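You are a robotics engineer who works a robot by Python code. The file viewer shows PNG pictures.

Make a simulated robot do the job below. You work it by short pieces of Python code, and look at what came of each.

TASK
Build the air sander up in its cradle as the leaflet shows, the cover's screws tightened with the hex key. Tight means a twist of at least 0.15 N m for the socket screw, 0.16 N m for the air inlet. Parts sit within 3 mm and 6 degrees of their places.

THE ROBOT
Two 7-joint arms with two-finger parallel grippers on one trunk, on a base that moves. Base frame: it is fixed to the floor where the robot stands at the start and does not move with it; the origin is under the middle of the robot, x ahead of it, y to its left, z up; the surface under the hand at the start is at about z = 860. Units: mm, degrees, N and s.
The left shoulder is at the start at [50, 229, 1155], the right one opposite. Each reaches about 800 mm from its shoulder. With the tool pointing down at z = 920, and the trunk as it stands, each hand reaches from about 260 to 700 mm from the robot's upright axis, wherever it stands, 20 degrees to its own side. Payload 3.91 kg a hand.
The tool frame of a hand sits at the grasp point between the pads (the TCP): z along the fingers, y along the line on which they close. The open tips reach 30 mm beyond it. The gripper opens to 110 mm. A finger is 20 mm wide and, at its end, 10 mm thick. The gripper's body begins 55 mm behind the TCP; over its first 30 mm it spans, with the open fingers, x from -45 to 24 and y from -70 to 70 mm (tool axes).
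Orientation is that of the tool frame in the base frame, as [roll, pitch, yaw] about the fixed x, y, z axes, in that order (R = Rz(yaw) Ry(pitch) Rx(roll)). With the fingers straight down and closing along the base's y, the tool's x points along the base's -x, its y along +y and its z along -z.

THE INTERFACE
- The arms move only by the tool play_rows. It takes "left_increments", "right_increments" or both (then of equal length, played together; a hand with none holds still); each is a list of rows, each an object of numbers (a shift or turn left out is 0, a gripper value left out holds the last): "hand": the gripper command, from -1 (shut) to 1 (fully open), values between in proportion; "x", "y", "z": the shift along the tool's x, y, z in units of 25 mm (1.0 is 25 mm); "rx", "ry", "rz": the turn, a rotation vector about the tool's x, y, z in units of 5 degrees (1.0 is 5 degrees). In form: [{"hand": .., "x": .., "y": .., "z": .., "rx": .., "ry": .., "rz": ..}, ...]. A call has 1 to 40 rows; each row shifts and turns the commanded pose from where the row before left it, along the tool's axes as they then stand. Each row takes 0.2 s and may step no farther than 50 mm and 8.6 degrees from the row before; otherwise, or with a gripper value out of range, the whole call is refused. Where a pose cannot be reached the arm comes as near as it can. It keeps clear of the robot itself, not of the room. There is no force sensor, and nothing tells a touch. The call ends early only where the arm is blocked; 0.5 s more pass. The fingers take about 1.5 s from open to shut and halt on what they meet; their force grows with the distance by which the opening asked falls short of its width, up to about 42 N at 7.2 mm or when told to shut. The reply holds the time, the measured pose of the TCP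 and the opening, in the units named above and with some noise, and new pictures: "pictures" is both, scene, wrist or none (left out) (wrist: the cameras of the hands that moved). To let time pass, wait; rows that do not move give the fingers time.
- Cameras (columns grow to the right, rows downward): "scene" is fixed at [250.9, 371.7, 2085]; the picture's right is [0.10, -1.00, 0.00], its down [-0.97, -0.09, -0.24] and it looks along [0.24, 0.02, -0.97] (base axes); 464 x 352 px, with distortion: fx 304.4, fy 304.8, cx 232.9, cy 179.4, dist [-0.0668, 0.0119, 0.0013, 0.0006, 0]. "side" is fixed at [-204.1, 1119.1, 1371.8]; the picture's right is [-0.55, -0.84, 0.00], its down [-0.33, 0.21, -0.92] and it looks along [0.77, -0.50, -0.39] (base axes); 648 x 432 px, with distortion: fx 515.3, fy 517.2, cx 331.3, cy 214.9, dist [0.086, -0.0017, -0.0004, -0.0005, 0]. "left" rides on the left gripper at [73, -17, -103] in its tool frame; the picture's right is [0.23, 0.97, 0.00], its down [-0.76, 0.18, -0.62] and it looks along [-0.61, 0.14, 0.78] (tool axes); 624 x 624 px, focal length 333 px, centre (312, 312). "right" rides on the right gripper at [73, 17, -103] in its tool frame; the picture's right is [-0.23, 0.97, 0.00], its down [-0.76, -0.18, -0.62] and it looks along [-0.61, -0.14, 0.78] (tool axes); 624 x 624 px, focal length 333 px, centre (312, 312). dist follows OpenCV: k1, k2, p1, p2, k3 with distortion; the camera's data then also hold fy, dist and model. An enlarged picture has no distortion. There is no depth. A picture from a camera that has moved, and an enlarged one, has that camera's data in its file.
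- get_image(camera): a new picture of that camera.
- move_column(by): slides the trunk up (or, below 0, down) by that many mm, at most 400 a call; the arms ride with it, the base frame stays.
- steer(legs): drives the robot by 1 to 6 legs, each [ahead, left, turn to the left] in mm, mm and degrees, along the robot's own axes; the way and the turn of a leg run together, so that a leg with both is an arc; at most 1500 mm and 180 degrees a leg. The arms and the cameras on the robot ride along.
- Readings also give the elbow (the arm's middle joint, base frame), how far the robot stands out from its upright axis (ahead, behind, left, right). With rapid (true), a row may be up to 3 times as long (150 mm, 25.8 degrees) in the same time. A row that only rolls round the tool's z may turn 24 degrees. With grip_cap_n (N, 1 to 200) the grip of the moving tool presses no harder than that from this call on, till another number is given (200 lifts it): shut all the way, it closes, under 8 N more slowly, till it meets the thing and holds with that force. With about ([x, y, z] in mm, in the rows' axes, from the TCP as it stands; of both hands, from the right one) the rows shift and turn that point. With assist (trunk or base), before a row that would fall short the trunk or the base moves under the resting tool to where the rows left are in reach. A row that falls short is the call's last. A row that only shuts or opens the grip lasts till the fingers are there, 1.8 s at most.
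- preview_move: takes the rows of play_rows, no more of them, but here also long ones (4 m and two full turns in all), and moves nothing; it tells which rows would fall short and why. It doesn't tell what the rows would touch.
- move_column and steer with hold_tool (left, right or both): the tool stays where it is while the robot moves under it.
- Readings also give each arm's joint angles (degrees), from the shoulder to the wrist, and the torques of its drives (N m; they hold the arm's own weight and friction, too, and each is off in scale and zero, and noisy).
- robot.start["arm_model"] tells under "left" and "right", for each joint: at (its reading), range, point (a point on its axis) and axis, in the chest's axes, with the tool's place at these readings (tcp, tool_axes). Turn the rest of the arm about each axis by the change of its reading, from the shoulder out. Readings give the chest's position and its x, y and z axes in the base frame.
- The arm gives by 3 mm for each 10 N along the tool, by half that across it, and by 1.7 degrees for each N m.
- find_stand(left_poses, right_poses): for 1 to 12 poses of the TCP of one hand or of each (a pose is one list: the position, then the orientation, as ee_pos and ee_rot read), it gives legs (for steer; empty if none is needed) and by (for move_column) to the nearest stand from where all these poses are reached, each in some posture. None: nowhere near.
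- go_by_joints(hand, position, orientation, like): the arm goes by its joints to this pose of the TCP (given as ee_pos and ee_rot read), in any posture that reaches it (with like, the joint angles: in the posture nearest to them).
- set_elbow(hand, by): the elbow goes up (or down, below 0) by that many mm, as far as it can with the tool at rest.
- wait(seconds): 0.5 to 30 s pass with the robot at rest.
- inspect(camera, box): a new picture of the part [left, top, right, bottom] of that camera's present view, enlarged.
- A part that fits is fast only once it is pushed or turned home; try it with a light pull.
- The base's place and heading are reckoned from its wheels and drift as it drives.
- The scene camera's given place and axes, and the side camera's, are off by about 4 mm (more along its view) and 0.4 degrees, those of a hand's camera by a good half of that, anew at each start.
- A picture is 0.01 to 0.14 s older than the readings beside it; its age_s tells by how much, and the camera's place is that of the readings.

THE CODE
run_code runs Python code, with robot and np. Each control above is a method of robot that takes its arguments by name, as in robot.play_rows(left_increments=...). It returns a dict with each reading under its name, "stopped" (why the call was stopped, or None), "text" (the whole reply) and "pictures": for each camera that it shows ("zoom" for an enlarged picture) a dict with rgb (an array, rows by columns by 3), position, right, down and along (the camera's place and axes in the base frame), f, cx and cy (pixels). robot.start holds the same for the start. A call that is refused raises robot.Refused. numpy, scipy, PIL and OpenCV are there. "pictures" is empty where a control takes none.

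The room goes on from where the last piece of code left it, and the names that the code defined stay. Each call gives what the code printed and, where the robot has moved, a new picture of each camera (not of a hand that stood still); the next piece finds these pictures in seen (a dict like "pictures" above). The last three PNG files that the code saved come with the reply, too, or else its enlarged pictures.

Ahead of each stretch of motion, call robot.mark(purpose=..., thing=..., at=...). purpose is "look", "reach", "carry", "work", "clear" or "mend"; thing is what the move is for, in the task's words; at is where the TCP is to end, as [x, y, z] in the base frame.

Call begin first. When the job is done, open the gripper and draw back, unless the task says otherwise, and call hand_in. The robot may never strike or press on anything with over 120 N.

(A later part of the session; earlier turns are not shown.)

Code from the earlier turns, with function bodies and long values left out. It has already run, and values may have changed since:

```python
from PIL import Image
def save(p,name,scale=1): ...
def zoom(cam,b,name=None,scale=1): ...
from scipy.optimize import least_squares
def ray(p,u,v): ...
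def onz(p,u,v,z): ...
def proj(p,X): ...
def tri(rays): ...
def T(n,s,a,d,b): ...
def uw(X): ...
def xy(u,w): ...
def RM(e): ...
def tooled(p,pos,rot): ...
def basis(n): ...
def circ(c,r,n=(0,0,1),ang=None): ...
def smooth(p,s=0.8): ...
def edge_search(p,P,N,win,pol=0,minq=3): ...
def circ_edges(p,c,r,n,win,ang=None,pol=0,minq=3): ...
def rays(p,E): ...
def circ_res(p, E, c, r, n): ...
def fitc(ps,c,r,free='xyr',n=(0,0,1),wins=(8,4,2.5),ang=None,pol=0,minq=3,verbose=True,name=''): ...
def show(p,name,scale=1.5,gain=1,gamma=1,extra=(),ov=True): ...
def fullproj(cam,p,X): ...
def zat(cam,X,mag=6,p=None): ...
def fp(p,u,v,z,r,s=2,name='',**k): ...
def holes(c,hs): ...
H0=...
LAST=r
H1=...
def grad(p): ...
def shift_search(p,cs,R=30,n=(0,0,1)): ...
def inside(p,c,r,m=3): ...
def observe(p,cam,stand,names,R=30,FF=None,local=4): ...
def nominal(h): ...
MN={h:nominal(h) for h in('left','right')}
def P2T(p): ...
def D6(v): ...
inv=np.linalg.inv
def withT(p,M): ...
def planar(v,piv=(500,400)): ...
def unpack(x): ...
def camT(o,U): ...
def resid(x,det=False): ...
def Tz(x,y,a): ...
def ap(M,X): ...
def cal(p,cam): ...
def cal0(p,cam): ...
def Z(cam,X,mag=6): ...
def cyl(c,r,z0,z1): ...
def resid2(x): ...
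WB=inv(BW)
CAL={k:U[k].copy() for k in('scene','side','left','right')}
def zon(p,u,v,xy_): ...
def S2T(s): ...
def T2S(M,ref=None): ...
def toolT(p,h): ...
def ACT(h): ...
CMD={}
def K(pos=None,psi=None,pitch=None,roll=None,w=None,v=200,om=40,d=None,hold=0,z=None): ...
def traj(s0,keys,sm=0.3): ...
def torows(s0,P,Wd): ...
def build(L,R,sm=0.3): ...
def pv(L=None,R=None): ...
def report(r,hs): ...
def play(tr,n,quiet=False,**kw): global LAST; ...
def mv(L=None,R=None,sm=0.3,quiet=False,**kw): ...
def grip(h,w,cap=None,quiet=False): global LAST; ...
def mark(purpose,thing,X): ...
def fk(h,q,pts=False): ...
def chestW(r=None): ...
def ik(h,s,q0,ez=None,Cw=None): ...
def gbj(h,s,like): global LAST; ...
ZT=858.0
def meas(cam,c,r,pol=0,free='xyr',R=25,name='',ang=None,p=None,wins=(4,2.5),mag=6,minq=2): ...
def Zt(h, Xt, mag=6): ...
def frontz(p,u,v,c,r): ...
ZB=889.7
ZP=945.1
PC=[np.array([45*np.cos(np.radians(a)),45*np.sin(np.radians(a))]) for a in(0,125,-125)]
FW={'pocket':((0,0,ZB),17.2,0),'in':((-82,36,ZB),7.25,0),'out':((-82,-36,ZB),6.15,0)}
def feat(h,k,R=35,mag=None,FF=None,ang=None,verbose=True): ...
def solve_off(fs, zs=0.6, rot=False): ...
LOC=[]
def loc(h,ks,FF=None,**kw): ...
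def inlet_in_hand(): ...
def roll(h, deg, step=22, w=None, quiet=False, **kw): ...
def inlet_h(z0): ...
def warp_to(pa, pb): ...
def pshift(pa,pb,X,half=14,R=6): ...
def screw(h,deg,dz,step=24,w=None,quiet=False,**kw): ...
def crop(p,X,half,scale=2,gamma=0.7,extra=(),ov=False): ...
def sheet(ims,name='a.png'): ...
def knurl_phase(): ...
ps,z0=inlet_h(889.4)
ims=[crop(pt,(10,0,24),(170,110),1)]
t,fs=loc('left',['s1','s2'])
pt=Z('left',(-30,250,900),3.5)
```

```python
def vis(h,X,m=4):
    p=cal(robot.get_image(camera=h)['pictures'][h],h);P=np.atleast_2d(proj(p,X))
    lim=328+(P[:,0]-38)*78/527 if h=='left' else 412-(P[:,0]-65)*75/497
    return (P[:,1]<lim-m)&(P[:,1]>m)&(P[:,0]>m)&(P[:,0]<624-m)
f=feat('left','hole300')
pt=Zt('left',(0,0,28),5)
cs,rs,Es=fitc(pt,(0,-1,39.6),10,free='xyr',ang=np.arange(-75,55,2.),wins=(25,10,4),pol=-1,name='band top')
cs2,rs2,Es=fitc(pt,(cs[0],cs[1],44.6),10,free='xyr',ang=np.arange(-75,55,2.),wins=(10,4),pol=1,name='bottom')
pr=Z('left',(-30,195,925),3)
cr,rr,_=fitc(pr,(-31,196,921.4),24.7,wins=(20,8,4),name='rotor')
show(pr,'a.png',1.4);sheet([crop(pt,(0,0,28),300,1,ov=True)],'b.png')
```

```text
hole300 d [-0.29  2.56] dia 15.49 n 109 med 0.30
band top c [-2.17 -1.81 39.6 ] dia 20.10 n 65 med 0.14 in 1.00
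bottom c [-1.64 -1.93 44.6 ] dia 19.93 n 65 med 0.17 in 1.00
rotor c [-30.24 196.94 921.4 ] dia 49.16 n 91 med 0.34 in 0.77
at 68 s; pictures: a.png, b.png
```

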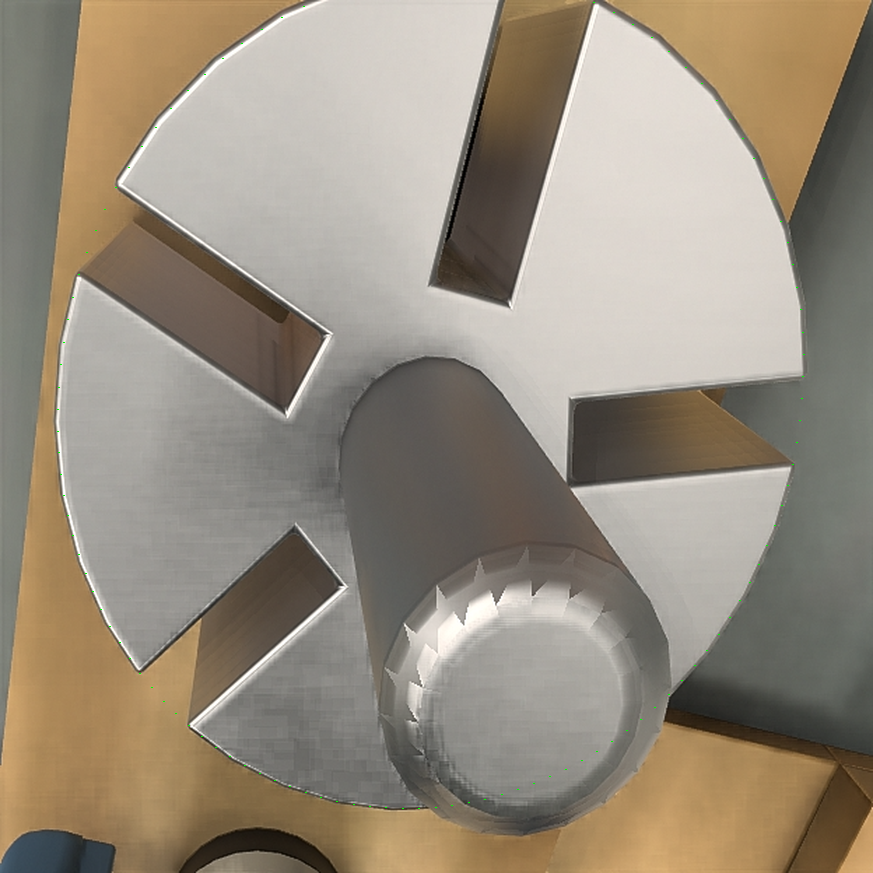

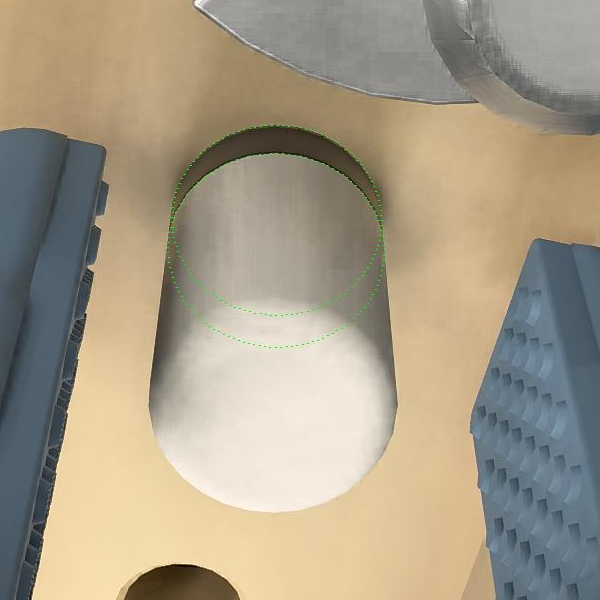

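```python
for nm,pts in dict(A=[(431,285),(511,305),(595,4)],B=[(330,335),(287,413),(119,185),(79,275)],C=[(297,526),(345,586),(139,669),(191,725)],D=[(571,399),(571,485),(802,376),(792,464)]).items():
    X=np.array([onz(pr,u/1.4,v/1.4,921.4)[:2]-cr[:2] for u,v in pts]);m=(X[0]+X[1])/2
    print(nm,'w %.2f r0 %.2f ang %.1f'%(np.linalg.norm(X[0]-X[1]),np.linalg.norm(m),np.degrees(np.arctan2(m[1],m[0]))), '' if len(X)<4 else 'outer w %.2f ang %.1f'%(np.linalg.norm(X[2]-X[3]),np.degrees(np.arctan2(*((X[2]+X[3])[::-1])))))
mv(L=[K(d=(1.9,1.3,0),hold=0.2),K(w=0,hold=0.8)],sm=0.01,grip_cap_n=25)
mark('carry','silencer',[-82,-36,950])
r=mv(L=[K(d=(0,0,20),v=60)],quiet=True)
pt=Zt('left',(0,0,35),5)
cs2,rs2,Es=fitc(pt,(0,0,44.6),10,free='xyr',ang=np.arange(-75,55,2.),wins=(15,8,4),pol=1,name='bottom')
ps=Z('side',(-30,250,900));sheet([crop(ps,(-30,250,900),250,3),crop(pt,(0,0,35),250,1,ov=True)])
```

```text
A w 5.22 r0 9.52 ang -90.5 
B w 5.18 r0 9.38 ang -18.7 outer w 5.35 ang -18.3
C w 5.20 r0 9.28 ang 54.2 outer w 5.50 ang 53.8
D w 5.17 r0 9.58 ang -161.5 outer w 5.19 ang -161.9
left t=69.7 act [-30.77 250.99 926.1   90.1    0.15  -0.04] err [-2.37 -0.31  0.1   0.1   0.15 -0.04] w 18.4
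    q [106.7, 58.0, -117.2, 117.4, -88.0, 74.5, -32.9] tq [10.24, -2.24, 6.05, -0.72, 0.09, -0.01, -0.1] chest z 1152.9
bottom c [-0.83  0.23 44.6 ] dia 20.40 n 65 med 0.31 in 0.85
at 71 s; pictures: scene, left, side, a.png
```

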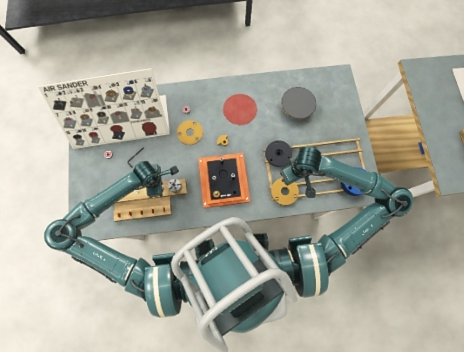

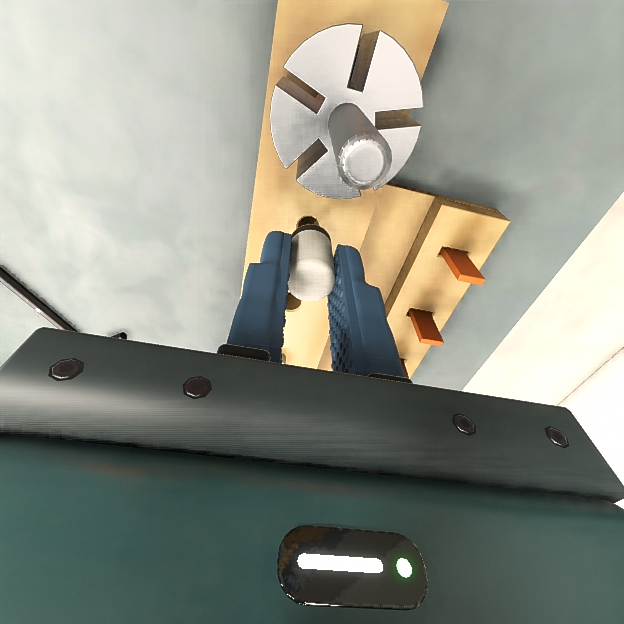

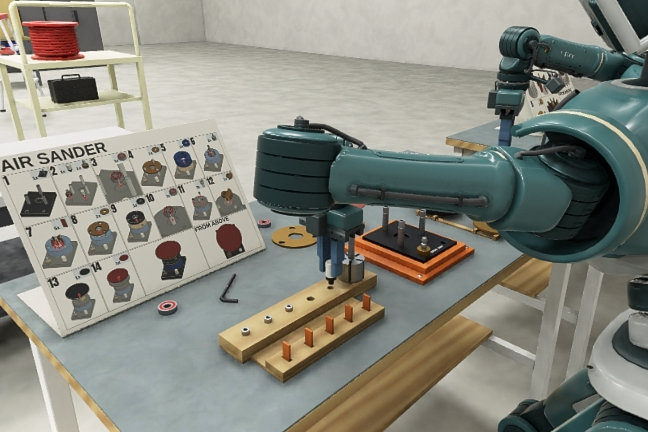

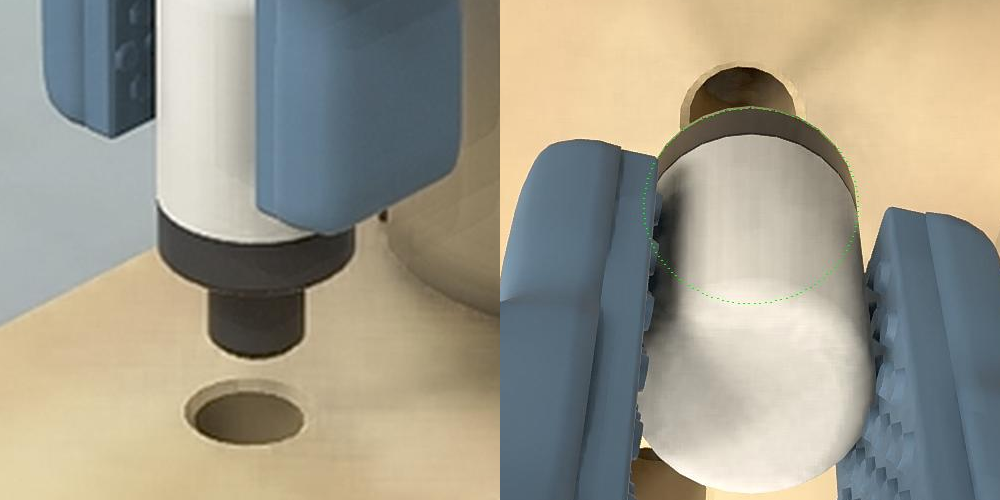

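```python
cs2,_,Es=fitc(pt,(0,0,44.6),10,free='xy',ang=np.arange(-65,45,2.),wins=(8,4),pol=1,name='bottom')
r=mv(L=[K((-50,248,985),v=150),K((-85,215,1000),psi=97),K((-85,0,1000),psi=115),K((-81.7,-36,980),psi=120,v=120),K(z=950.5,v=70)])
FW['inlet']=((-82,36,925.7),3.28,-1)
t,fs=loc('left',['pocket','inlet'])
feat('left','post2');
ps=Z('side',(-82,-36,900));sheet([crop(ps,(-82,-36,900),230,3,extra=cyl(t[:2],5,t[2]-54.6,t[2]-44.6)),crop(fs[0]['p'],(0,0,ZB),230,0.8,ov=True)])
```

```text
bottom c [-0.6   0.24 44.6 ] dia 20.00 n 55 med 0.41 in 0.78
left t=74.4 act [-82.86 -37.49 950.04 120.18   0.08  -0.19] err [-1.16 -1.49 -0.46  0.18  0.08 -0.19] w 18.4
    q [106.7, 6.7, -108.3, 106.2, -77.9, 70.4, 34.7] tq [12.11, 1.8, 5.82, -1.21, 0.08, 0.06, -0.1] chest z 1154.3
  pocket d [-1.37 -0.09] dia 34.42 n 112 med 0.25
  inlet d [ 2.6  -2.12] dia 6.25 n 60 med 0.81
  off [-0.13 -4.13  6.54] res [np.float64(0.46), np.float64(0.26)]
  TRUE left [-82.99 -41.62 956.58 120.18   0.08  -0.19] true-cmd [-1.29 -5.62  6.08  0.18  0.08 -0.19]
  post2 d [-1.36  0.74] dia 12.53 n 75 med 0.67
at 74 s; pictures: scene, left, side, a.png
```

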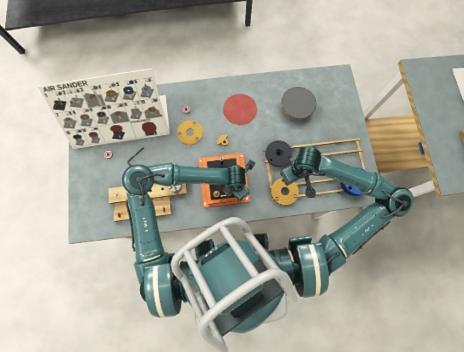

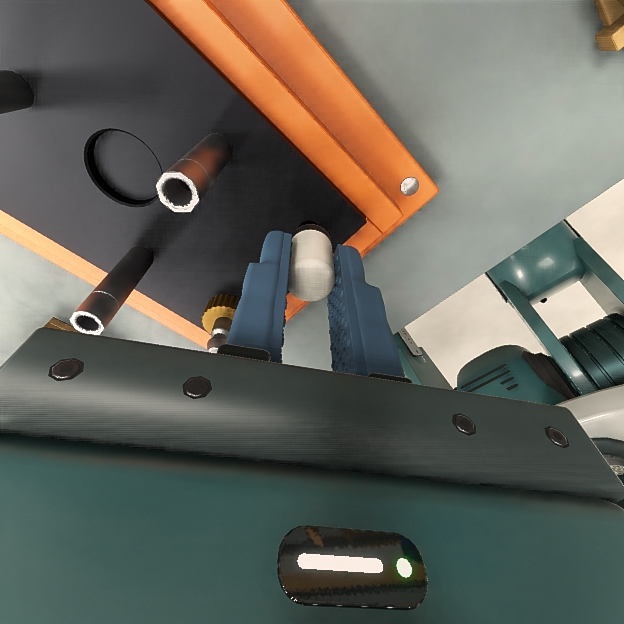

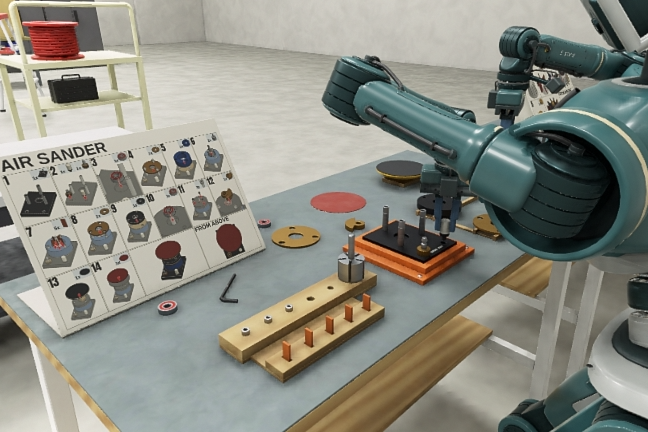

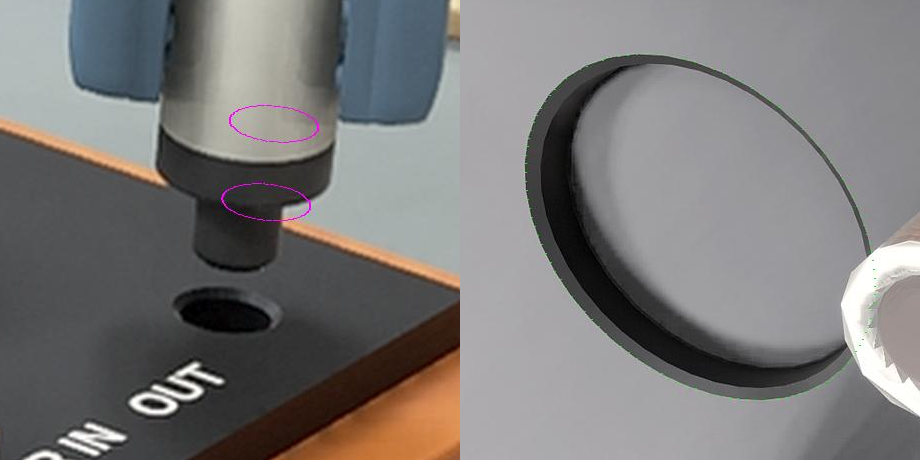

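```python
from scipy.spatial import ConvexHull, Delaunay
def Cc(c,r,ang=None,step=None,pol=0,n=(0,0,1)):
    if ang is None: ang=np.arange(0,360,step or max(1.5,min(8,40/r)))
    P=circ(c,r,n,ang);T_=circ(c,r,n,ang+.5)-P;return (P,T_/np.linalg.norm(T_,axis=1)[:,None],pol)
def Cl(a,b,step=1.0,m=1.5):
    a=np.array(a,float);b=np.array(b,float);L=np.linalg.norm(b-a);t=(b-a)/L;s=np.arange(m,L-m,step)
    return (a+s[:,None]*t,np.repeat(t[None],len(s),0),0)
def box(lo,hi): return np.array([[x,y,z] for x in(lo[0],hi[0]) for y in(lo[1],hi[1]) for z in(lo[2],hi[2])],float)
def cylh(c,r,z0,z1): return np.concatenate([circ([c[0],c[1],z],r,ang=np.arange(0,360,20.)) for z in(z0,z1)])
def finger_hulls(h,Tt,w=None):
    w=LAST[h+'_width'] if w is None else w
    H=[]
    for s in(-1,1):
        H+=[ap(Tt,box((-11,s*(w/2-1),-60),(11,s*(w/2+11),31))),ap(Tt,box((-11,s*(w/2-1),-60),(12,s*(w/2+16),12)))]
    H.append(ap(Tt,box((-45,-75,-85),(26,75,-54))));return H
def occl(p,X,hulls):
    o=np.array(p['position']);P=proj(p,X);d=(X-o)@p['along'];m=d<5
    for Hh in hulls:
        dh=(Hh-o)@p['along']
        if dh.min()<1: Hh=Hh[dh>1];dh=dh[dh>1]
        if len(Hh)<4: continue
        m|=(Delaunay(proj(p,Hh),qhull_options='QJ').find_simplex(P)>=0)&(d>dh.min())
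    return m
def xf(x,c):
    M=D6(x);M[:3,3]+=c-M[:3,:3]@c;return M
def track(pics,curves,dof='xyz',x0=None,hulls=(),wins=(2.5,1.2,0.6,0.35),c=None,prior=None,minq=2,verbose=True,name=''):
    # wins in mm; returns the model's shift (and turn about c)
    idx=['xyzabc'.index(k) for k in dof];x=np.zeros(6) if x0 is None else np.array(x0,float)
    X0=np.concatenate([k[0] for k in curves]);T0=np.concatenate([k[1] for k in curves]);cid=np.concatenate([[i]*len(k[0]) for i,k in enumerate(curves)])
    c=X0.mean(0) if c is None else np.array(c,float)
    for w in wins:
        M=xf(x,c);X=ap(M,X0);Tn=T0@M[:3,:3].T;D=[]
        for p in pics:
            H,W=p['rgb'].shape[:2];P=proj(p,X);ok=(P[:,0]>0)&(P[:,0]<W)&(P[:,1]>0)&(P[:,1]<H)&~occl(p,X,list(hulls)+p.get('hulls',[]))
            ii=np.where(ok)[0]
            if len(ii)<3: continue
            t=proj(p,X[ii]+0.01*Tn[ii])-P[ii];N=np.stack([t[:,1],-t[:,0]],1);N/=np.linalg.norm(N,axis=1)[:,None]
            k=p['f']/np.median((X[ii]-p['position'])@p['along'])
            E,g=edge_search(p,P[ii],N,max(2.0,w*k),0,minq);D.append((p,ii[g],E[g],N[g],k))
        def f(y,det=False):
            u=x.copy();u[idx]=y;Xn=ap(xf(u,c),X0)
            e=[((proj(p,Xn[ii])-E)*N).sum(1)/k for p,ii,E,N,k in D]
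            if det: return e
            e=np.concatenate(e)
            if prior is not None: e=np.concatenate([e]+[(u[idx]-(0 if x0 is None else np.array(x0)[idx]))/np.array(prior)[idx]*0.08])
            return e
        s=least_squares(f,x[idx],loss='cauchy',f_scale=max(0.05,w/6));x[idx]=s.x
    es=f(x[idx],True);e=np.concatenate(es);ci=np.concatenate([cid[d[1]] for d in D])
    for (p,ii,E,N,k) in D: p['ov']=[(proj(p,ap(xf(x,c),X0)[ii]),E)]
    if verbose: print(' track',name,x[idx].round(2),'n',len(e),'in %.2f'%np.mean(abs(e)<0.12),'| per curve',' '.join('%d:%+.2f(%d)'%(i,np.median(e[ci==i]),(ci==i).sum()) for i in np.unique(ci)))
    return x
# base plate edges from the untouched first views
pb=[cal(H1['right'][0],'right'),cal(H1['right'][1],'right')]
posts_h=[cylh(c,7.2,ZB+0.5,ZP+1) for c in PC]
x=track(pb,[Cc((0,0,ZB),17.2),Cc((-82,36,ZB),7.25),Cc((-82,-36,ZB),6.15)],'xy',wins=(1,.5,.3),name='holes')
for n,a,b,d in(('near',(-103,-50,ZB),(-103,50,ZB),'x'),('far',(58,-50,ZB),(58,50,ZB),'x'),('left',(-95,58,ZB),(50,58,ZB),'y'),('right',(-95,-58,ZB),(50,-58,ZB),'y')):
    track(pb,[Cl(a,b)],d,hulls=posts_h,wins=(4,1,.4),name=n)
show(pb[0],'a.png',0.8)
```

```text
track holes [-0.01  0.02] n 277 in 0.96 | per curve 0:-0.01(155) 1:+0.06(66) 2:+0.07(56)
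 track near [2.97] n 73 in 1.00 | per curve 0:-0.00(73)
 track far [1.77] n 72 in 1.00 | per curve 0:-0.00(72)
Traceback (most recent call last):
  File "code45", line 58, in <module>
    track(pb,[Cl(a,b)],d,hulls=posts_h,wins=(4,1,.4),name=n)
    ~~~~~^^^^^^^^^^^^^^^^^^^^^^^^^^^^^^^^^^^^^^^^^^^^^^^^^^^
  File "code45", line 48, in track
    s=least_squares(f,x[idx],loss='cauchy',f_scale=max(0.05,w/6));x[idx]=s.x
  File "code45", line 45, in f
    e=np.concatenate(e)
ValueError: need at least one array to concatenate
at 74 s; pictures: none, as the robot has not moved
```

```python
pl=[cal0(H0['left'][0],'left')]
x0=track(pl,[Cc((0,0,ZB),17.2),Cc((-82,36,ZB),7.25),Cc((-82,-36,ZB),6.15)],'xy',wins=(1,.5,.3),name='holes')
for n,a,b,d in(('left',(-95,58,ZB),(10,58,ZB),'y'),('right',(-95,-58,ZB),(10,-58,ZB),'y')):
    track(pl,[Cl(a,b)],d,x0=x0,hulls=posts_h,wins=(4,1,.4),name=n)
def views(h,mag=2):
    bs={2:[[0,0,312,312],[312,0,624,312],[0,110,312,422],[312,110,624,422]],3:[[i*208,j*200,i*208+208,j*200+208] for i in range(3) for j in range(2)]}[mag]
    return [cal(zoom(h,b),h) for b in bs]
```

```text
track holes [-0.04  0.13] n 264 in 0.59 | per curve 0:-0.06(142) 1:-0.03(66) 2:+0.02(56)
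 track left [2.] n 102 in 1.00 | per curve 0:-0.00(102)
 track right [-2.71] n 102 in 1.00 | per curve 0:+0.01(102)
at 74 s; pictures: none, as the robot has not moved
```

```python
cn=[(-99.9,-59.9,ZB),(59.9,-59.9,ZB),(59.9,59.9,ZB),(-99.9,59.9,ZB)]
EDGES=[Cl(cn[i],cn[(i+1)%4],1.5) for i in range(4)]
POCKET=[Cc((0,0,ZB),17.2)];OUTH=[Cc((-82,-36,ZB),6.2)]
inlet_hull=[cylh((-82,36),14,ZB,902.5),cylh((-82,36),6.5,902,927)]
def locate(h,curves,hulls=(),held=(),dof='xyzc',wins=(2.5,1.2,0.6,0.35),mag=2,x0=None,pics=None):
    a=ACT(h);Tt=S2T(a);pics=pics or views(h,mag)
    Hh=list(hulls)+finger_hulls(h,Tt)+[ap(Tt,k) for k in held]
    x=track(pics,curves,dof,hulls=Hh,wins=wins,c=a[:3],x0=x0,prior=[3,3,3,.3,.3,1])
    t=T2S(inv(xf(x,a[:3]))@Tt,a);print(' TRUE',h,t.round(2),'true-cmd',(t-CMD[h]).round(2));LOC.append(dict(h=h,cmd=CMD[h].copy(),act=a,true=t));return t,pics
t,pics=locate('left',EDGES+POCKET,posts_h+inlet_hull,[cylh((0,0),11,8,46)])
tip=ap(S2T(t),(-0.6,0.2,54.6));print('tip',tip)
ps=Z('side',(-82,-36,900));xs=track([ps],OUTH,'xy',wins=(1,.5));
sheet([crop(ps,(-82,-36,900),230,3,extra=cyl(tip[:2]+xs[:2],4.9,tip[2],tip[2]+10)+cyl(tip[:2]+xs[:2],10,tip[2]+10,tip[2]+14)),crop(pics[0],(-20,-20,ZB),230,1,ov=True)])
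```

```text
track  [-0.75 -1.53  0.04  0.96] n 403 in 0.77 | per curve 0:+0.08(75) 2:+0.19(64) 3:+0.53(8) 4:-0.00(256)
 TRUE left [-82.08 -35.98 950.   119.22   0.08  -0.19] true-cmd [-0.38  0.02 -0.5  -0.78  0.08 -0.19]
tip [-82.351 -35.528 895.397]
 track  [-0.33 -0.4 ] n 56 in 0.84 | per curve 0:-0.02(56)
at 74 s; pictures: a.png
```

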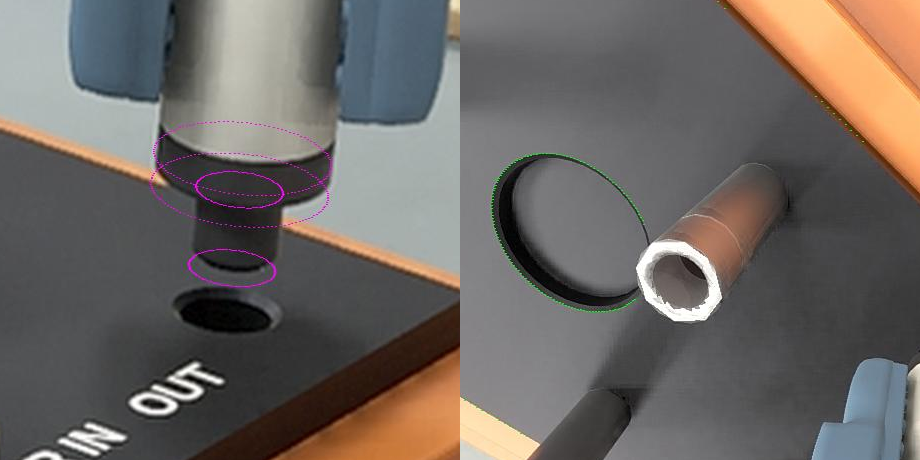

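```python
def edges_from(h):
    o=cal(robot.get_image(camera=h)['pictures'][h],h)['position']
    return [e for e,ok in zip(EDGES,(o[1]>-60,o[0]<60,o[1]<60,o[0]>-100)) if ok]
def front_arc(c,r,z,o,half=70):
    a0=np.degrees(np.arctan2(o[1]-c[1],o[0]-c[0]));return Cc((c[0],c[1],z),r,ang=a0+np.arange(-half,half,5.))
o=pics[0]['position']
t,pics=locate('left',edges_from('left')+POCKET,posts_h+inlet_hull,[cylh((0,0),11,8,46)],pics=pics)
for i in(1,2): track(pics,[front_arc(PC[i],6.4,ZB,o)],'xy',x0=np.r_[(ACT('left')-t)[:3],0,0,0],wins=(1,.5),name='postbase')
Tt=S2T(t);ex=[ap(Tt,np.array([[-10,s*9.2,30],[10,s*9.2,30],[10,s*19.2,30],[-10,s*19.2,30],[-10,s*9.2,30]])) for s in(-1,1)]
pt=Zt('left',(0,0,28),5);pt['ov']=[]
for z in(44.6,42): fitc(pt,(0,0,z),10,free='xyr',ang=np.arange(-65,45,2.),wins=(25,8,4),pol=1,name='bottom')
sheet([crop(ps,(-82,-36,910),260,3,extra=ex),crop(pt,(0,0,28),260,0.9,ov=True)])
```

```text
track  [-1.28  0.06 -0.35  0.01] n 384 in 0.96 | per curve 1:-0.04(113) 2:+0.15(16) 3:+0.04(255)
 TRUE left [-81.58 -37.55 950.4  120.17   0.08  -0.19] true-cmd [ 0.12 -1.55 -0.1   0.17  0.08 -0.19]
 track postbase [-1.21  0.05] n 47 in 0.57 | per curve 0:-0.02(47)
 track postbase [-1.37  0.11] n 50 in 0.82 | per curve 0:+0.00(50)
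bottom c [-0.5   0.16 44.6 ] dia 19.71 n 54 med 0.17 in 1.00
bottom c [ 0.8  -0.14 42.  ] dia 19.35 n 54 med 0.16 in 1.00
at 74 s; pictures: a.png
```

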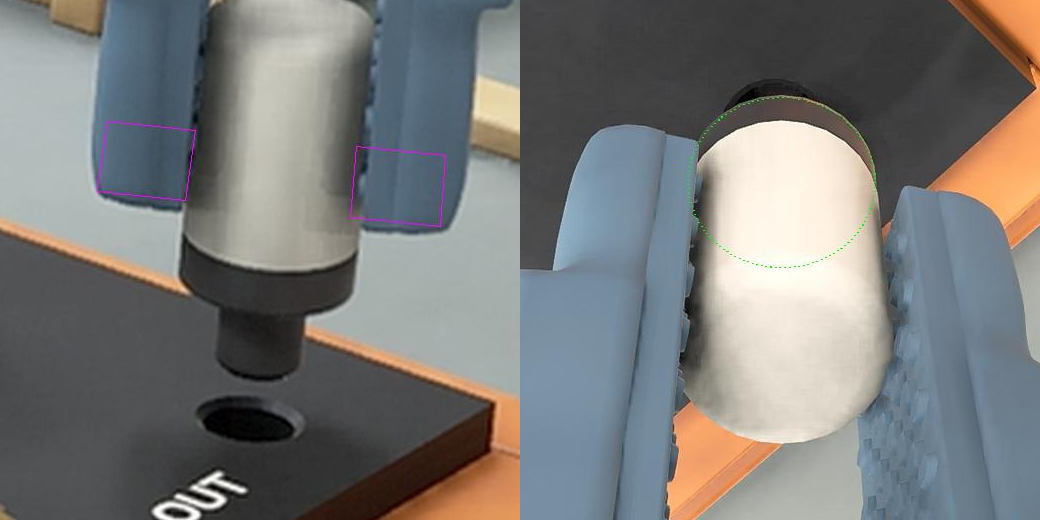

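```python
r=mv(L=[K(d=(-0.35,1.55,-4),v=20),K(d=(0,0,-13),v=15)])
t,pics=locate('left',edges_from('left')+POCKET,posts_h+inlet_hull,[cylh((0,0),11,8,46)])
ps=Z('side',(-82,-36,900));sheet([crop(ps,(-82,-36,900),230,3,extra=[circ((-82.3,-36.4,ZB),10)])])
```

```text
left t=76.2 act [-82.76 -34.72 932.68 120.06   0.04   0.1 ] err [-0.71 -0.27 -0.82  0.06  0.04  0.1 ] w 18.4
    q [106.0, 6.4, -110.5, 106.4, -79.0, 68.0, 35.0] tq [11.89, 1.62, 6.55, -1.47, 0.0, -0.07, -0.14] chest z 1153.4
 track  [-0.87  1.03 -0.91 -0.16] n 326 in 1.00 | per curve 1:-0.03(76) 2:+0.02(10) 3:+0.02(240)
 TRUE left [-81.89 -35.74 933.58 120.22   0.04   0.1 ] true-cmd [ 0.16 -1.29  0.08  0.22  0.04  0.1 ]
at 76 s; pictures: scene, left, side, a.png
```

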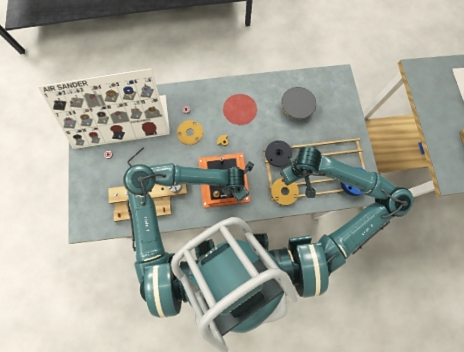

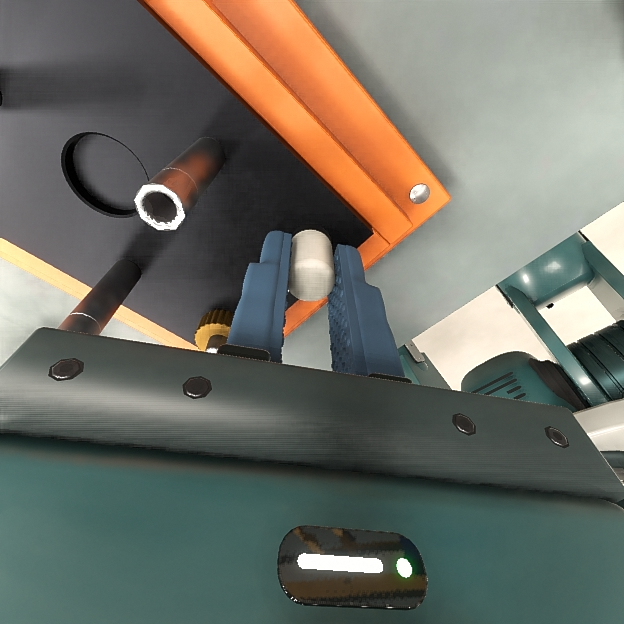

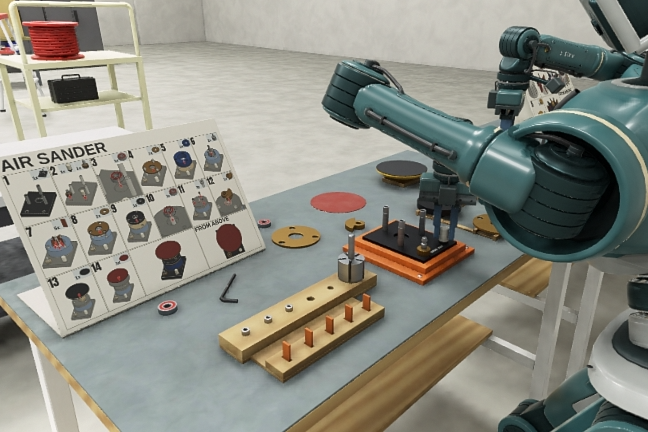

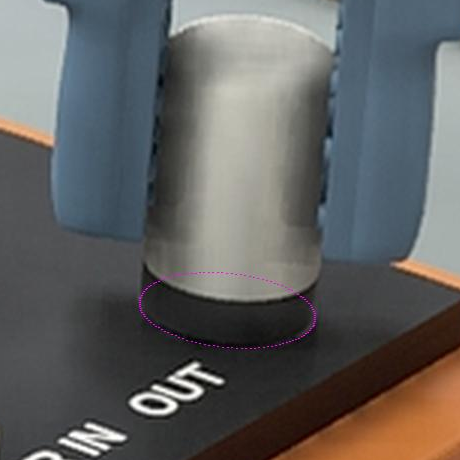

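```python
mark('work','silencer',[-82,-36,933])
pa=Z('side',(-82,-36,900))
r=mv(L=[K(d=(0,0,-6),v=15)])
pb_=Z('side',(-82,-36,900));print(pshift(pa,pb_,np.array((-88,-28,894.)),half=12,R=10))
r=mv(L=[K(d=(0,0,7.5),v=20)])
pc=Z('side',(-82,-36,900));print(pshift(pa,pc,np.array((-88,-28,894.)),half=12,R=10),pshift(pa,pc,np.array((-100,-60,ZB))))
sheet([crop(p,(-82,-36,900),170,3) for p in(pa,pb_,pc)])
```

```text
left t=77.1 act [-82.76 -34.62 932.62 120.06   0.16   0.06] err [-0.71 -0.17  5.12  0.06  0.16  0.06] w 18.4
    q [105.9, 6.4, -110.5, 106.4, -79.2, 67.9, 34.9] tq [8.09, 0.07, 2.38, -1.0, -0.17, 0.0, -0.11] chest z 1154.1
(array([-0.12 ,  0.023]), np.float32(0.99831605))
left t=78.2 act [-82.28 -34.14 933.46 120.02   0.11   0.  ] err [-0.23  0.31 -1.54  0.02  0.11  0.  ] w 18.4
    q [106.0, 6.6, -110.5, 106.6, -79.1, 68.0, 34.9] tq [12.59, 1.58, 5.99, -1.27, 0.04, 0.42, -0.07] chest z 1152.9
(array([0.   , 0.237]), np.float32(0.98982924)) (array([-0.332,  0.218]), np.float32(0.99253976))
at 78 s; pictures: scene, side, a.png
```

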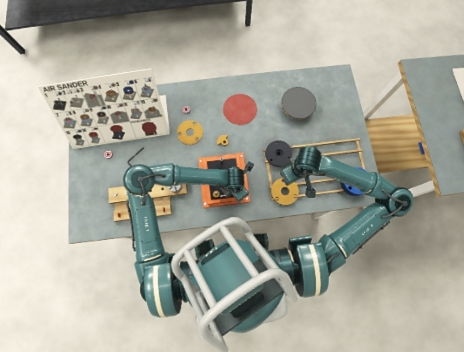

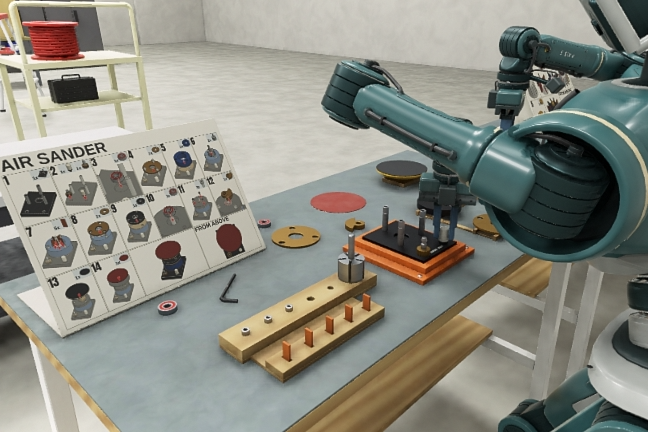

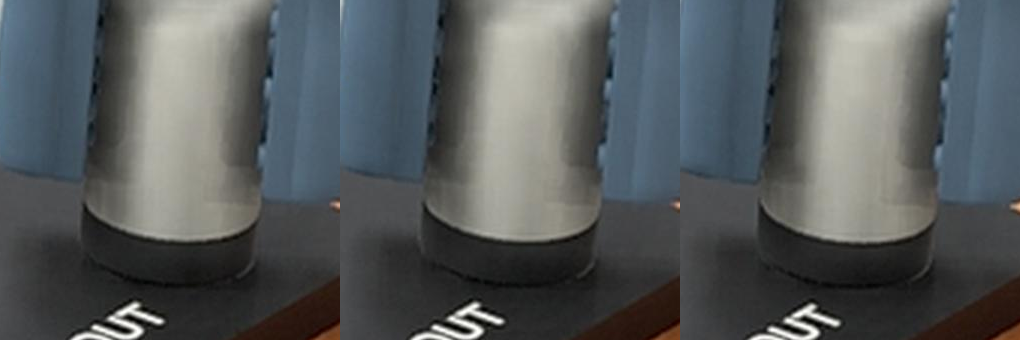

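```python
for h in('left','right'):
    M=MN[h]@D6(CAL[h]);M[:3,3]=np.array([0,0,30])+(M[:3,3]-[0,0,30])*1.011;print(M[:3,3])
    CAL[h][:3]=(inv(MN[h])@M)[:3,3]
WB=D6([0.8,-0.5,-1.4,0,0,0])@WB;BW=inv(WB)
for h in CMD: CMD[h][:3]+=[-0.7,-0.6,-1.4]
mark('clear','silencer',[-82,-36,1000])
grip('left',40,quiet=True)
L=[K(z=985,v=130),K((-70,60,1025),psi=100),K((20,260,1025),psi=55,w=48),K((145,465,960),psi=5),K((150.7,472.6,935),psi=0,v=120),K(z=905,v=80)]
pv(L=L)
mark('reach','bearing',[150.7,472.6,893])
r=mv(L=L)
pt=Zt('left',(0,0,37),4)
cb,rb_,_=meas('left',(0,0,CMD['left'][2]-867.2),13.0,p=pt,R=40,wins=(8,4),pol=1,name='seal')
sheet([crop(pt,(0,0,37),300,1,ov=True)])
```

```text
[  71.833  -16.494 -100.644]
[  75.124   17.915 -103.199]
21 rows: left hand would fall short: row 18, 19 (row 18: joint 7 at its end (1 is at the shoulder); short by 18.0 mm and 4.0 degrees; another posture of the arm reaches the last pose; with assist the robot looks for a place from which the rows are in reach)
left t=82.9 act [141.98 457.86 953.84   5.46   0.18   0.23] err [ -8.72 -14.74  48.84   5.46   0.18   0.23] w 47.5
    q [90.1, 48.6, -91.8, 50.9, -89.0, 88.9, -172.4] tq [14.85, 0.49, 4.77, -0.16, 0.0, -0.05, -0.04] chest z 1152.6
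left seal c [ 2.79 -0.42 37.8 ] d [ 2.79 -0.42  0.  ] dia 25.71 n 21 med 1.39
at 83 s; pictures: scene, left, side, a.png
```

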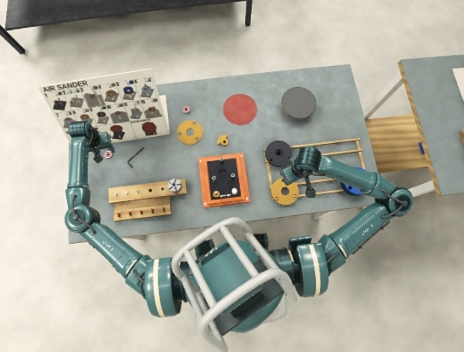

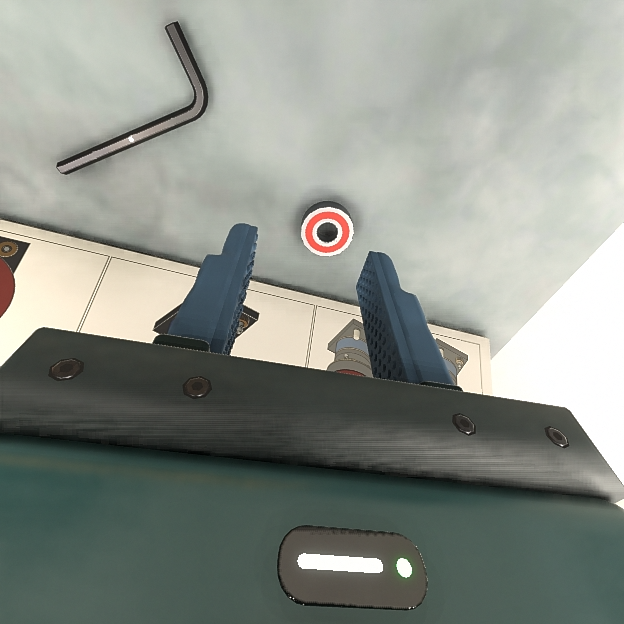

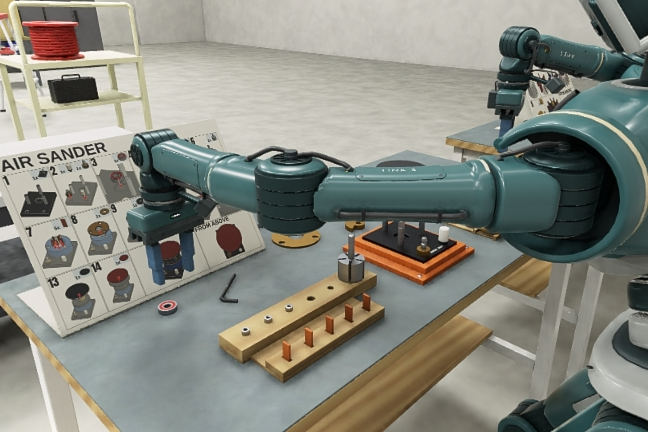

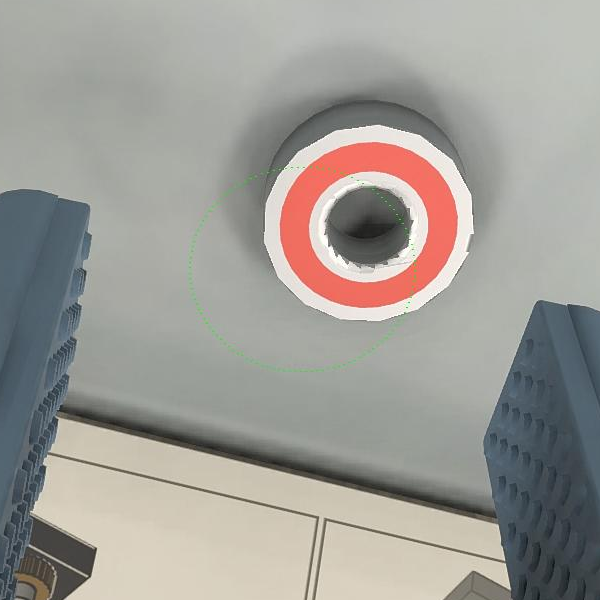

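```python
print(r['text']);print([k for k in r if k not in ('text','pictures')])
FW['brg2']=((150.7,472.6,867.2),13.0,1)
f=feat('left','brg2',R=50)
pk=Z('left',(125,380,862),2.5);show(pk,'a.png',1.2)
```

```text
time: 82.9
left_ee_pos: [594.9, 920.6, 955.9]
left_ee_rot: [179.8, -0.1, -161.4]
left_width: 47.5
left_joint angles: [90.1, 48.6, -91.8, 50.9, -89.0, 88.9, -172.4]
left_joint torques: [14.85, 0.49, 4.77, -0.16, 0.0, -0.05, -0.04]
left_elbow: [304.1, 841.4, 1153.5]
left hand out of reach, approached as far as the arm can: row 18 (row 18: joint 7 at its end (1 is at the shoulder); short by 17.0 mm and 3.0 degrees)
right_ee_pos: [527.7, 188.3, 1083.5]
right_ee_rot: [-179.9, 0.1, -146.7]
right_width: 49.8
right_joint angles: [104.9, 63.2, -81.1, 126.3, -71.1, 103.7, -134.1]
right_joint torques: [8.0, -1.84, 5.78, -1.5, 0.13, 0.07, 0.02]
right_elbow: [456.2, -92.8, 1194.7]
left joints allow a turn about the tool's z of: [0.0, -340.0]
trunk travel left (down, up): [-375.0, 128.0]
robot x, y, heading: [145.4, 342.2, 13.3]
stands out: [617.0, 295.0, 514.0, 559.0]
chest position: [144.8, 344.7, 1152.6]
chest axes: [[0.9733, 0.2297, -0.0002], [-0.2297, 0.9733, 0.0001], [0.0002, -0.0001, 1.0]]
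['stopped', 'time', 'left_ee_pos', 'left_ee_rot', 'left_width', 'left_joint angles', 'left_joint torques', 'left_elbow', 'left hand out of reach, approached as far as the arm can', 'right_ee_pos', 'right_ee_rot', 'right_width', 'right_joint angles', 'right_joint torques', 'right_elbow', "left joints allow a turn about the tool's z of", 'trunk travel left (down, up)', 'robot x, y, heading', 'stands out', 'chest position', 'chest axes']
  brg2 d [ 1.46 -0.01] dia 26.88 n 120 med 0.16
at 83 s; pictures: a.png
```

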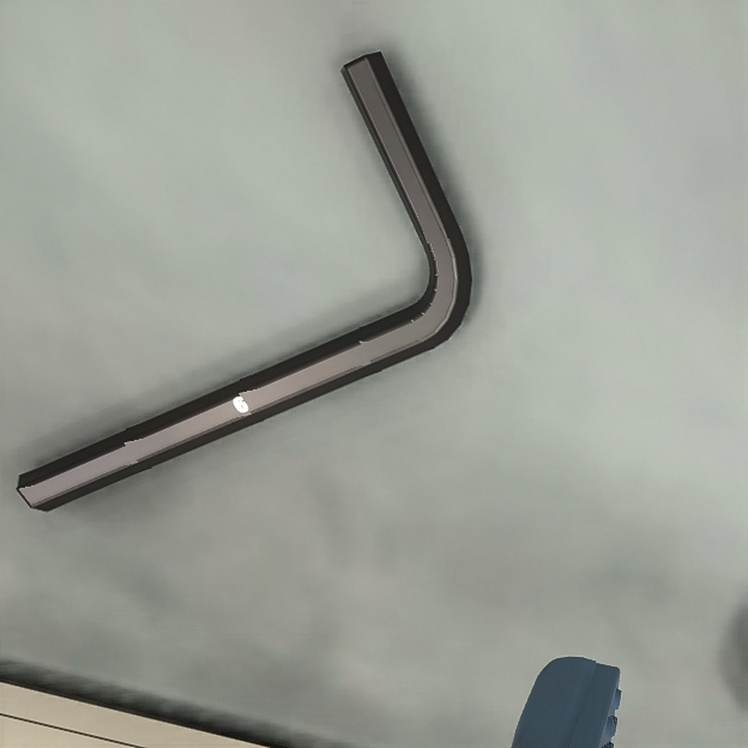

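```python
print(robot.preview_move(left_increments=[{'x':0.0}])['text'])
print(robot.preview_move(left_increments=[{'rz':0.3}])['text'])
print(robot.preview_move(left_increments=[{'rz':4.0}])['text'])
def play(tr,n,quiet=False,check=True,**kw):
    global LAST
    if check:
        step=int(np.ceil(n/40));ix=list(range(n-1,-1,-step))[::-1]
        t=robot.preview_move(**{h+'_increments':torows(CMD[h],P[ix],[None]*len(ix)) for h,(P,Wd) in tr.items()})['text']
        if 'every row is in reach' not in t: print(n,t);raise RuntimeError('not played')
    for i in range(0,n,40):
        r=robot.play_rows(**{h+'_increments':torows(CMD[h],P[i:i+40],Wd[i:i+40]) for h,(P,Wd) in tr.items()},**kw);LAST=r
        for h,(P,Wd) in tr.items(): CMD[h]=P[i:i+40][-1].copy()
        odd=[k for k in r if not any(s in k for s in('stopped','time','_ee_','_width','_joint ','_elbow','trunk travel','robot x','stands out','chest ','text','pictures','joints allow'))]
        if r['stopped'] or odd:
            print('STOPPED',r['stopped'],[(k,r[k]) for k in odd]);report(r,tr);raise RuntimeError('stopped')
    if not quiet: report(r,tr)
    return r
sheet([Image.new('RGB',(8,8))])
```

```text
every row is in reach
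every row is in reach
left hand would fall short: row 1 (row 1: joint 7 at its end (1 is at the shoulder); short by 1.0 mm and 19.0 degrees; another posture of the arm reaches the last pose; with assist the robot looks for a place from which the rows are in reach)
at 83 s; pictures: scene, side, a.png
```

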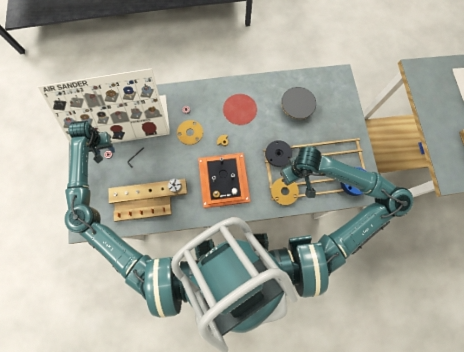

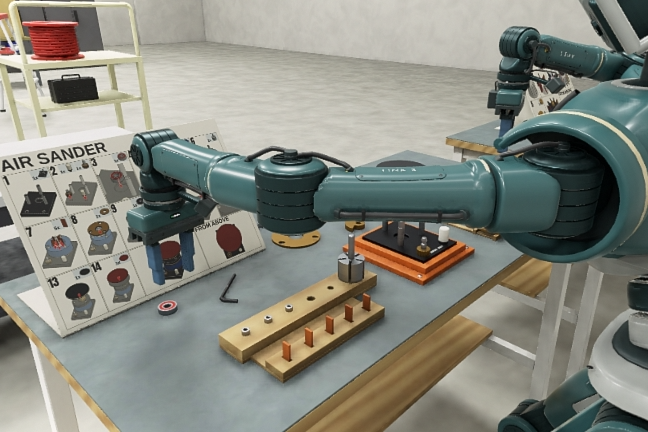

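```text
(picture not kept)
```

```python
F0=LOC[0]['fs'][0];p=F0['p']
print('floor z',[round(frontz(p,u,v,F0['app'],16.25),2) for u,v in((462,290),)])
o,d=ray(p,460,290);c=F0['app'];a=d[:2]@d[:2];b=2*(o[:2]-c[:2])@d[:2];cc=(o[:2]-c[:2])@(o[:2]-c[:2])-16.25**2
print('far wall foot z',(o+d*(-b+np.sqrt(b*b-4*a*cc))/2/a)[2]-ZB)
a=ACT('left');CMD['left']=a+[-1.46,0,0,0,-0.08,-0.1]
r=mv(L=[K((150.7,472.6,920),psi=22,pitch=0,roll=0,v=90),K(z=ZT+30+4.5,psi=25,v=50)])
pt=Zt('left',(0,0,25),4)
cb,rb_,_=meas('left',(0,0,CMD['left'][2]-867.2),13.4,p=pt,R=40,wins=(8,4),pol=1,name='seal')
sheet([crop(pt,(0,0,25),300,1,ov=True)])
```

```text
floor z [np.float64(934.37)]
far wall foot z -5.922319821852398
left t=84.6 act [153.16 473.1  893.48  24.98  -0.24  -0.09] err [ 2.46  0.5   0.98 -0.02 -0.24 -0.09] w 47.5
    q [83.2, 43.8, -91.5, 39.4, -88.3, 82.1, -159.5] tq [14.69, 0.85, 4.13, -0.41, 0.13, 0.08, -0.07] chest z 1152.6
left seal c [ 1.36  0.36 25.3 ] d [1.36 0.36 0.  ] dia 26.91 n 120 med 0.15
at 85 s; pictures: scene, left, side, a.png
```

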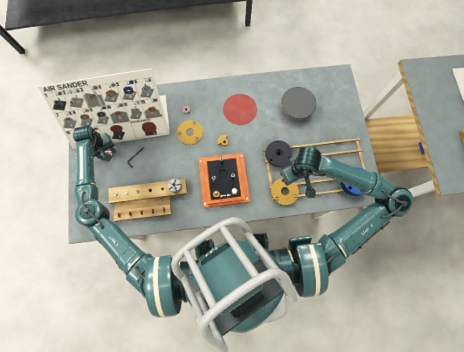

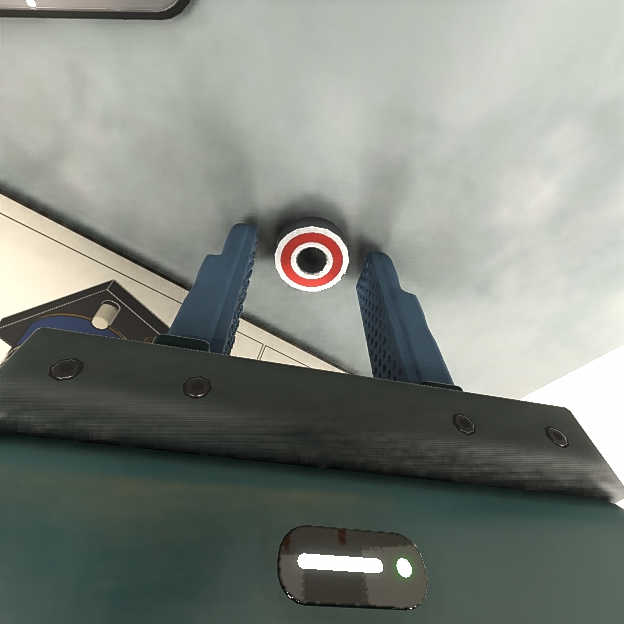

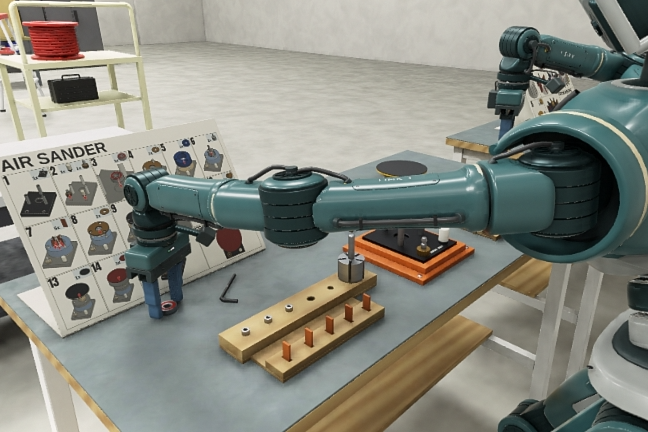

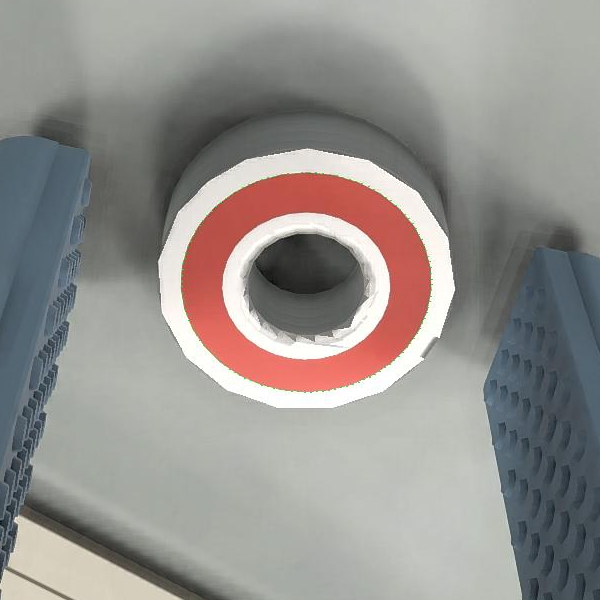

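```python
mv(L=[K(d=(-1.2,-0.3,1.7),hold=0.2),K(w=0,hold=0.8)],sm=0.01,grip_cap_n=30)
pt=Zt('left',(0,0,25),4);cb,rb_,_=meas('left',(0,0,27),13.45,p=pt,R=40,wins=(8,4),pol=1,name='seal',free='xyz')
mark('carry','bearing',[0,0,932])
r=mv(L=[K(z=930,v=120),K((110,380,1000)),K((40,90,1010),psi=5),K((0,0,990),psi=0,v=150),K(z=ZB+36.2+5,v=80)])
pt=Zt('left',(0,0,25),4);cb,rb_,_=meas('left',(0,0,27),13.45,p=pt,R=40,wins=(8,4),pol=1,name='seal',free='xyz')
sil_hull=[cylh((-82,-36),11,ZB,926)]
o=cal(robot.get_image(camera='left')['pictures']['left'],'left')['position']
t,pics=locate('left',edges_from('left')+POCKET+[front_arc(c,6.4,ZB,o) for c in PC[1:]],[cylh(c,7.2,ZB+4,ZP+1) for c in PC]+inlet_hull+sil_hull,[cylh(cb,16.6,26,37)])
print('bearing',ap(S2T(t),cb))
sheet([crop(pics[0],(-30,-20,ZB),300,1,ov=True),crop(pics[1],(-30,30,ZB),300,1,ov=True)])
```

```text
left t=86.5 act [150.07 472.61 894.79  24.98  -0.33  -0.08] err [ 0.57  0.31  0.59 -0.02 -0.33 -0.08] w 29.2
    q [83.5, 44.7, -91.6, 41.2, -88.4, 82.2, -158.6] tq [14.88, 1.18, 4.04, -0.34, 0.05, 0.06, -0.08] chest z 1152.6
left seal c [-1.1  -0.   27.29] d [-1.1  -0.    0.29] dia 26.90 n 120 med 0.15
left t=91.1 act [ -0.33   3.39 933.59  -0.14  -0.06   0.04] err [-0.33  3.39  2.69 -0.14 -0.06  0.04] w 29.2
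    q [88.3, 15.6, -92.4, 95.2, -92.1, 87.4, -100.6] tq [13.6, -0.22, 6.73, -0.14, 0.04, -0.04, -0.11] chest z 1150.3
left seal c [-1.1   0.   27.26] d [-1.1   0.    0.26] dia 26.90 n 120 med 0.17
 track  [-0.21  0.54  0.33 -0.23] n 434 in 0.88 | per curve 0:+0.01(126) 1:-0.15(25) 2:-0.01(96) 3:-0.18(1) 4:+0.01(106) 5:-0.05(36) 6:+0.03(44)
 TRUE left [ -0.11   2.84 933.26   0.09  -0.06   0.04] true-cmd [-0.11  2.84  2.36  0.09 -0.06  0.04]
bearing [  1.02    2.864 905.998]
at 91 s; pictures: scene, left, side, a.png
```

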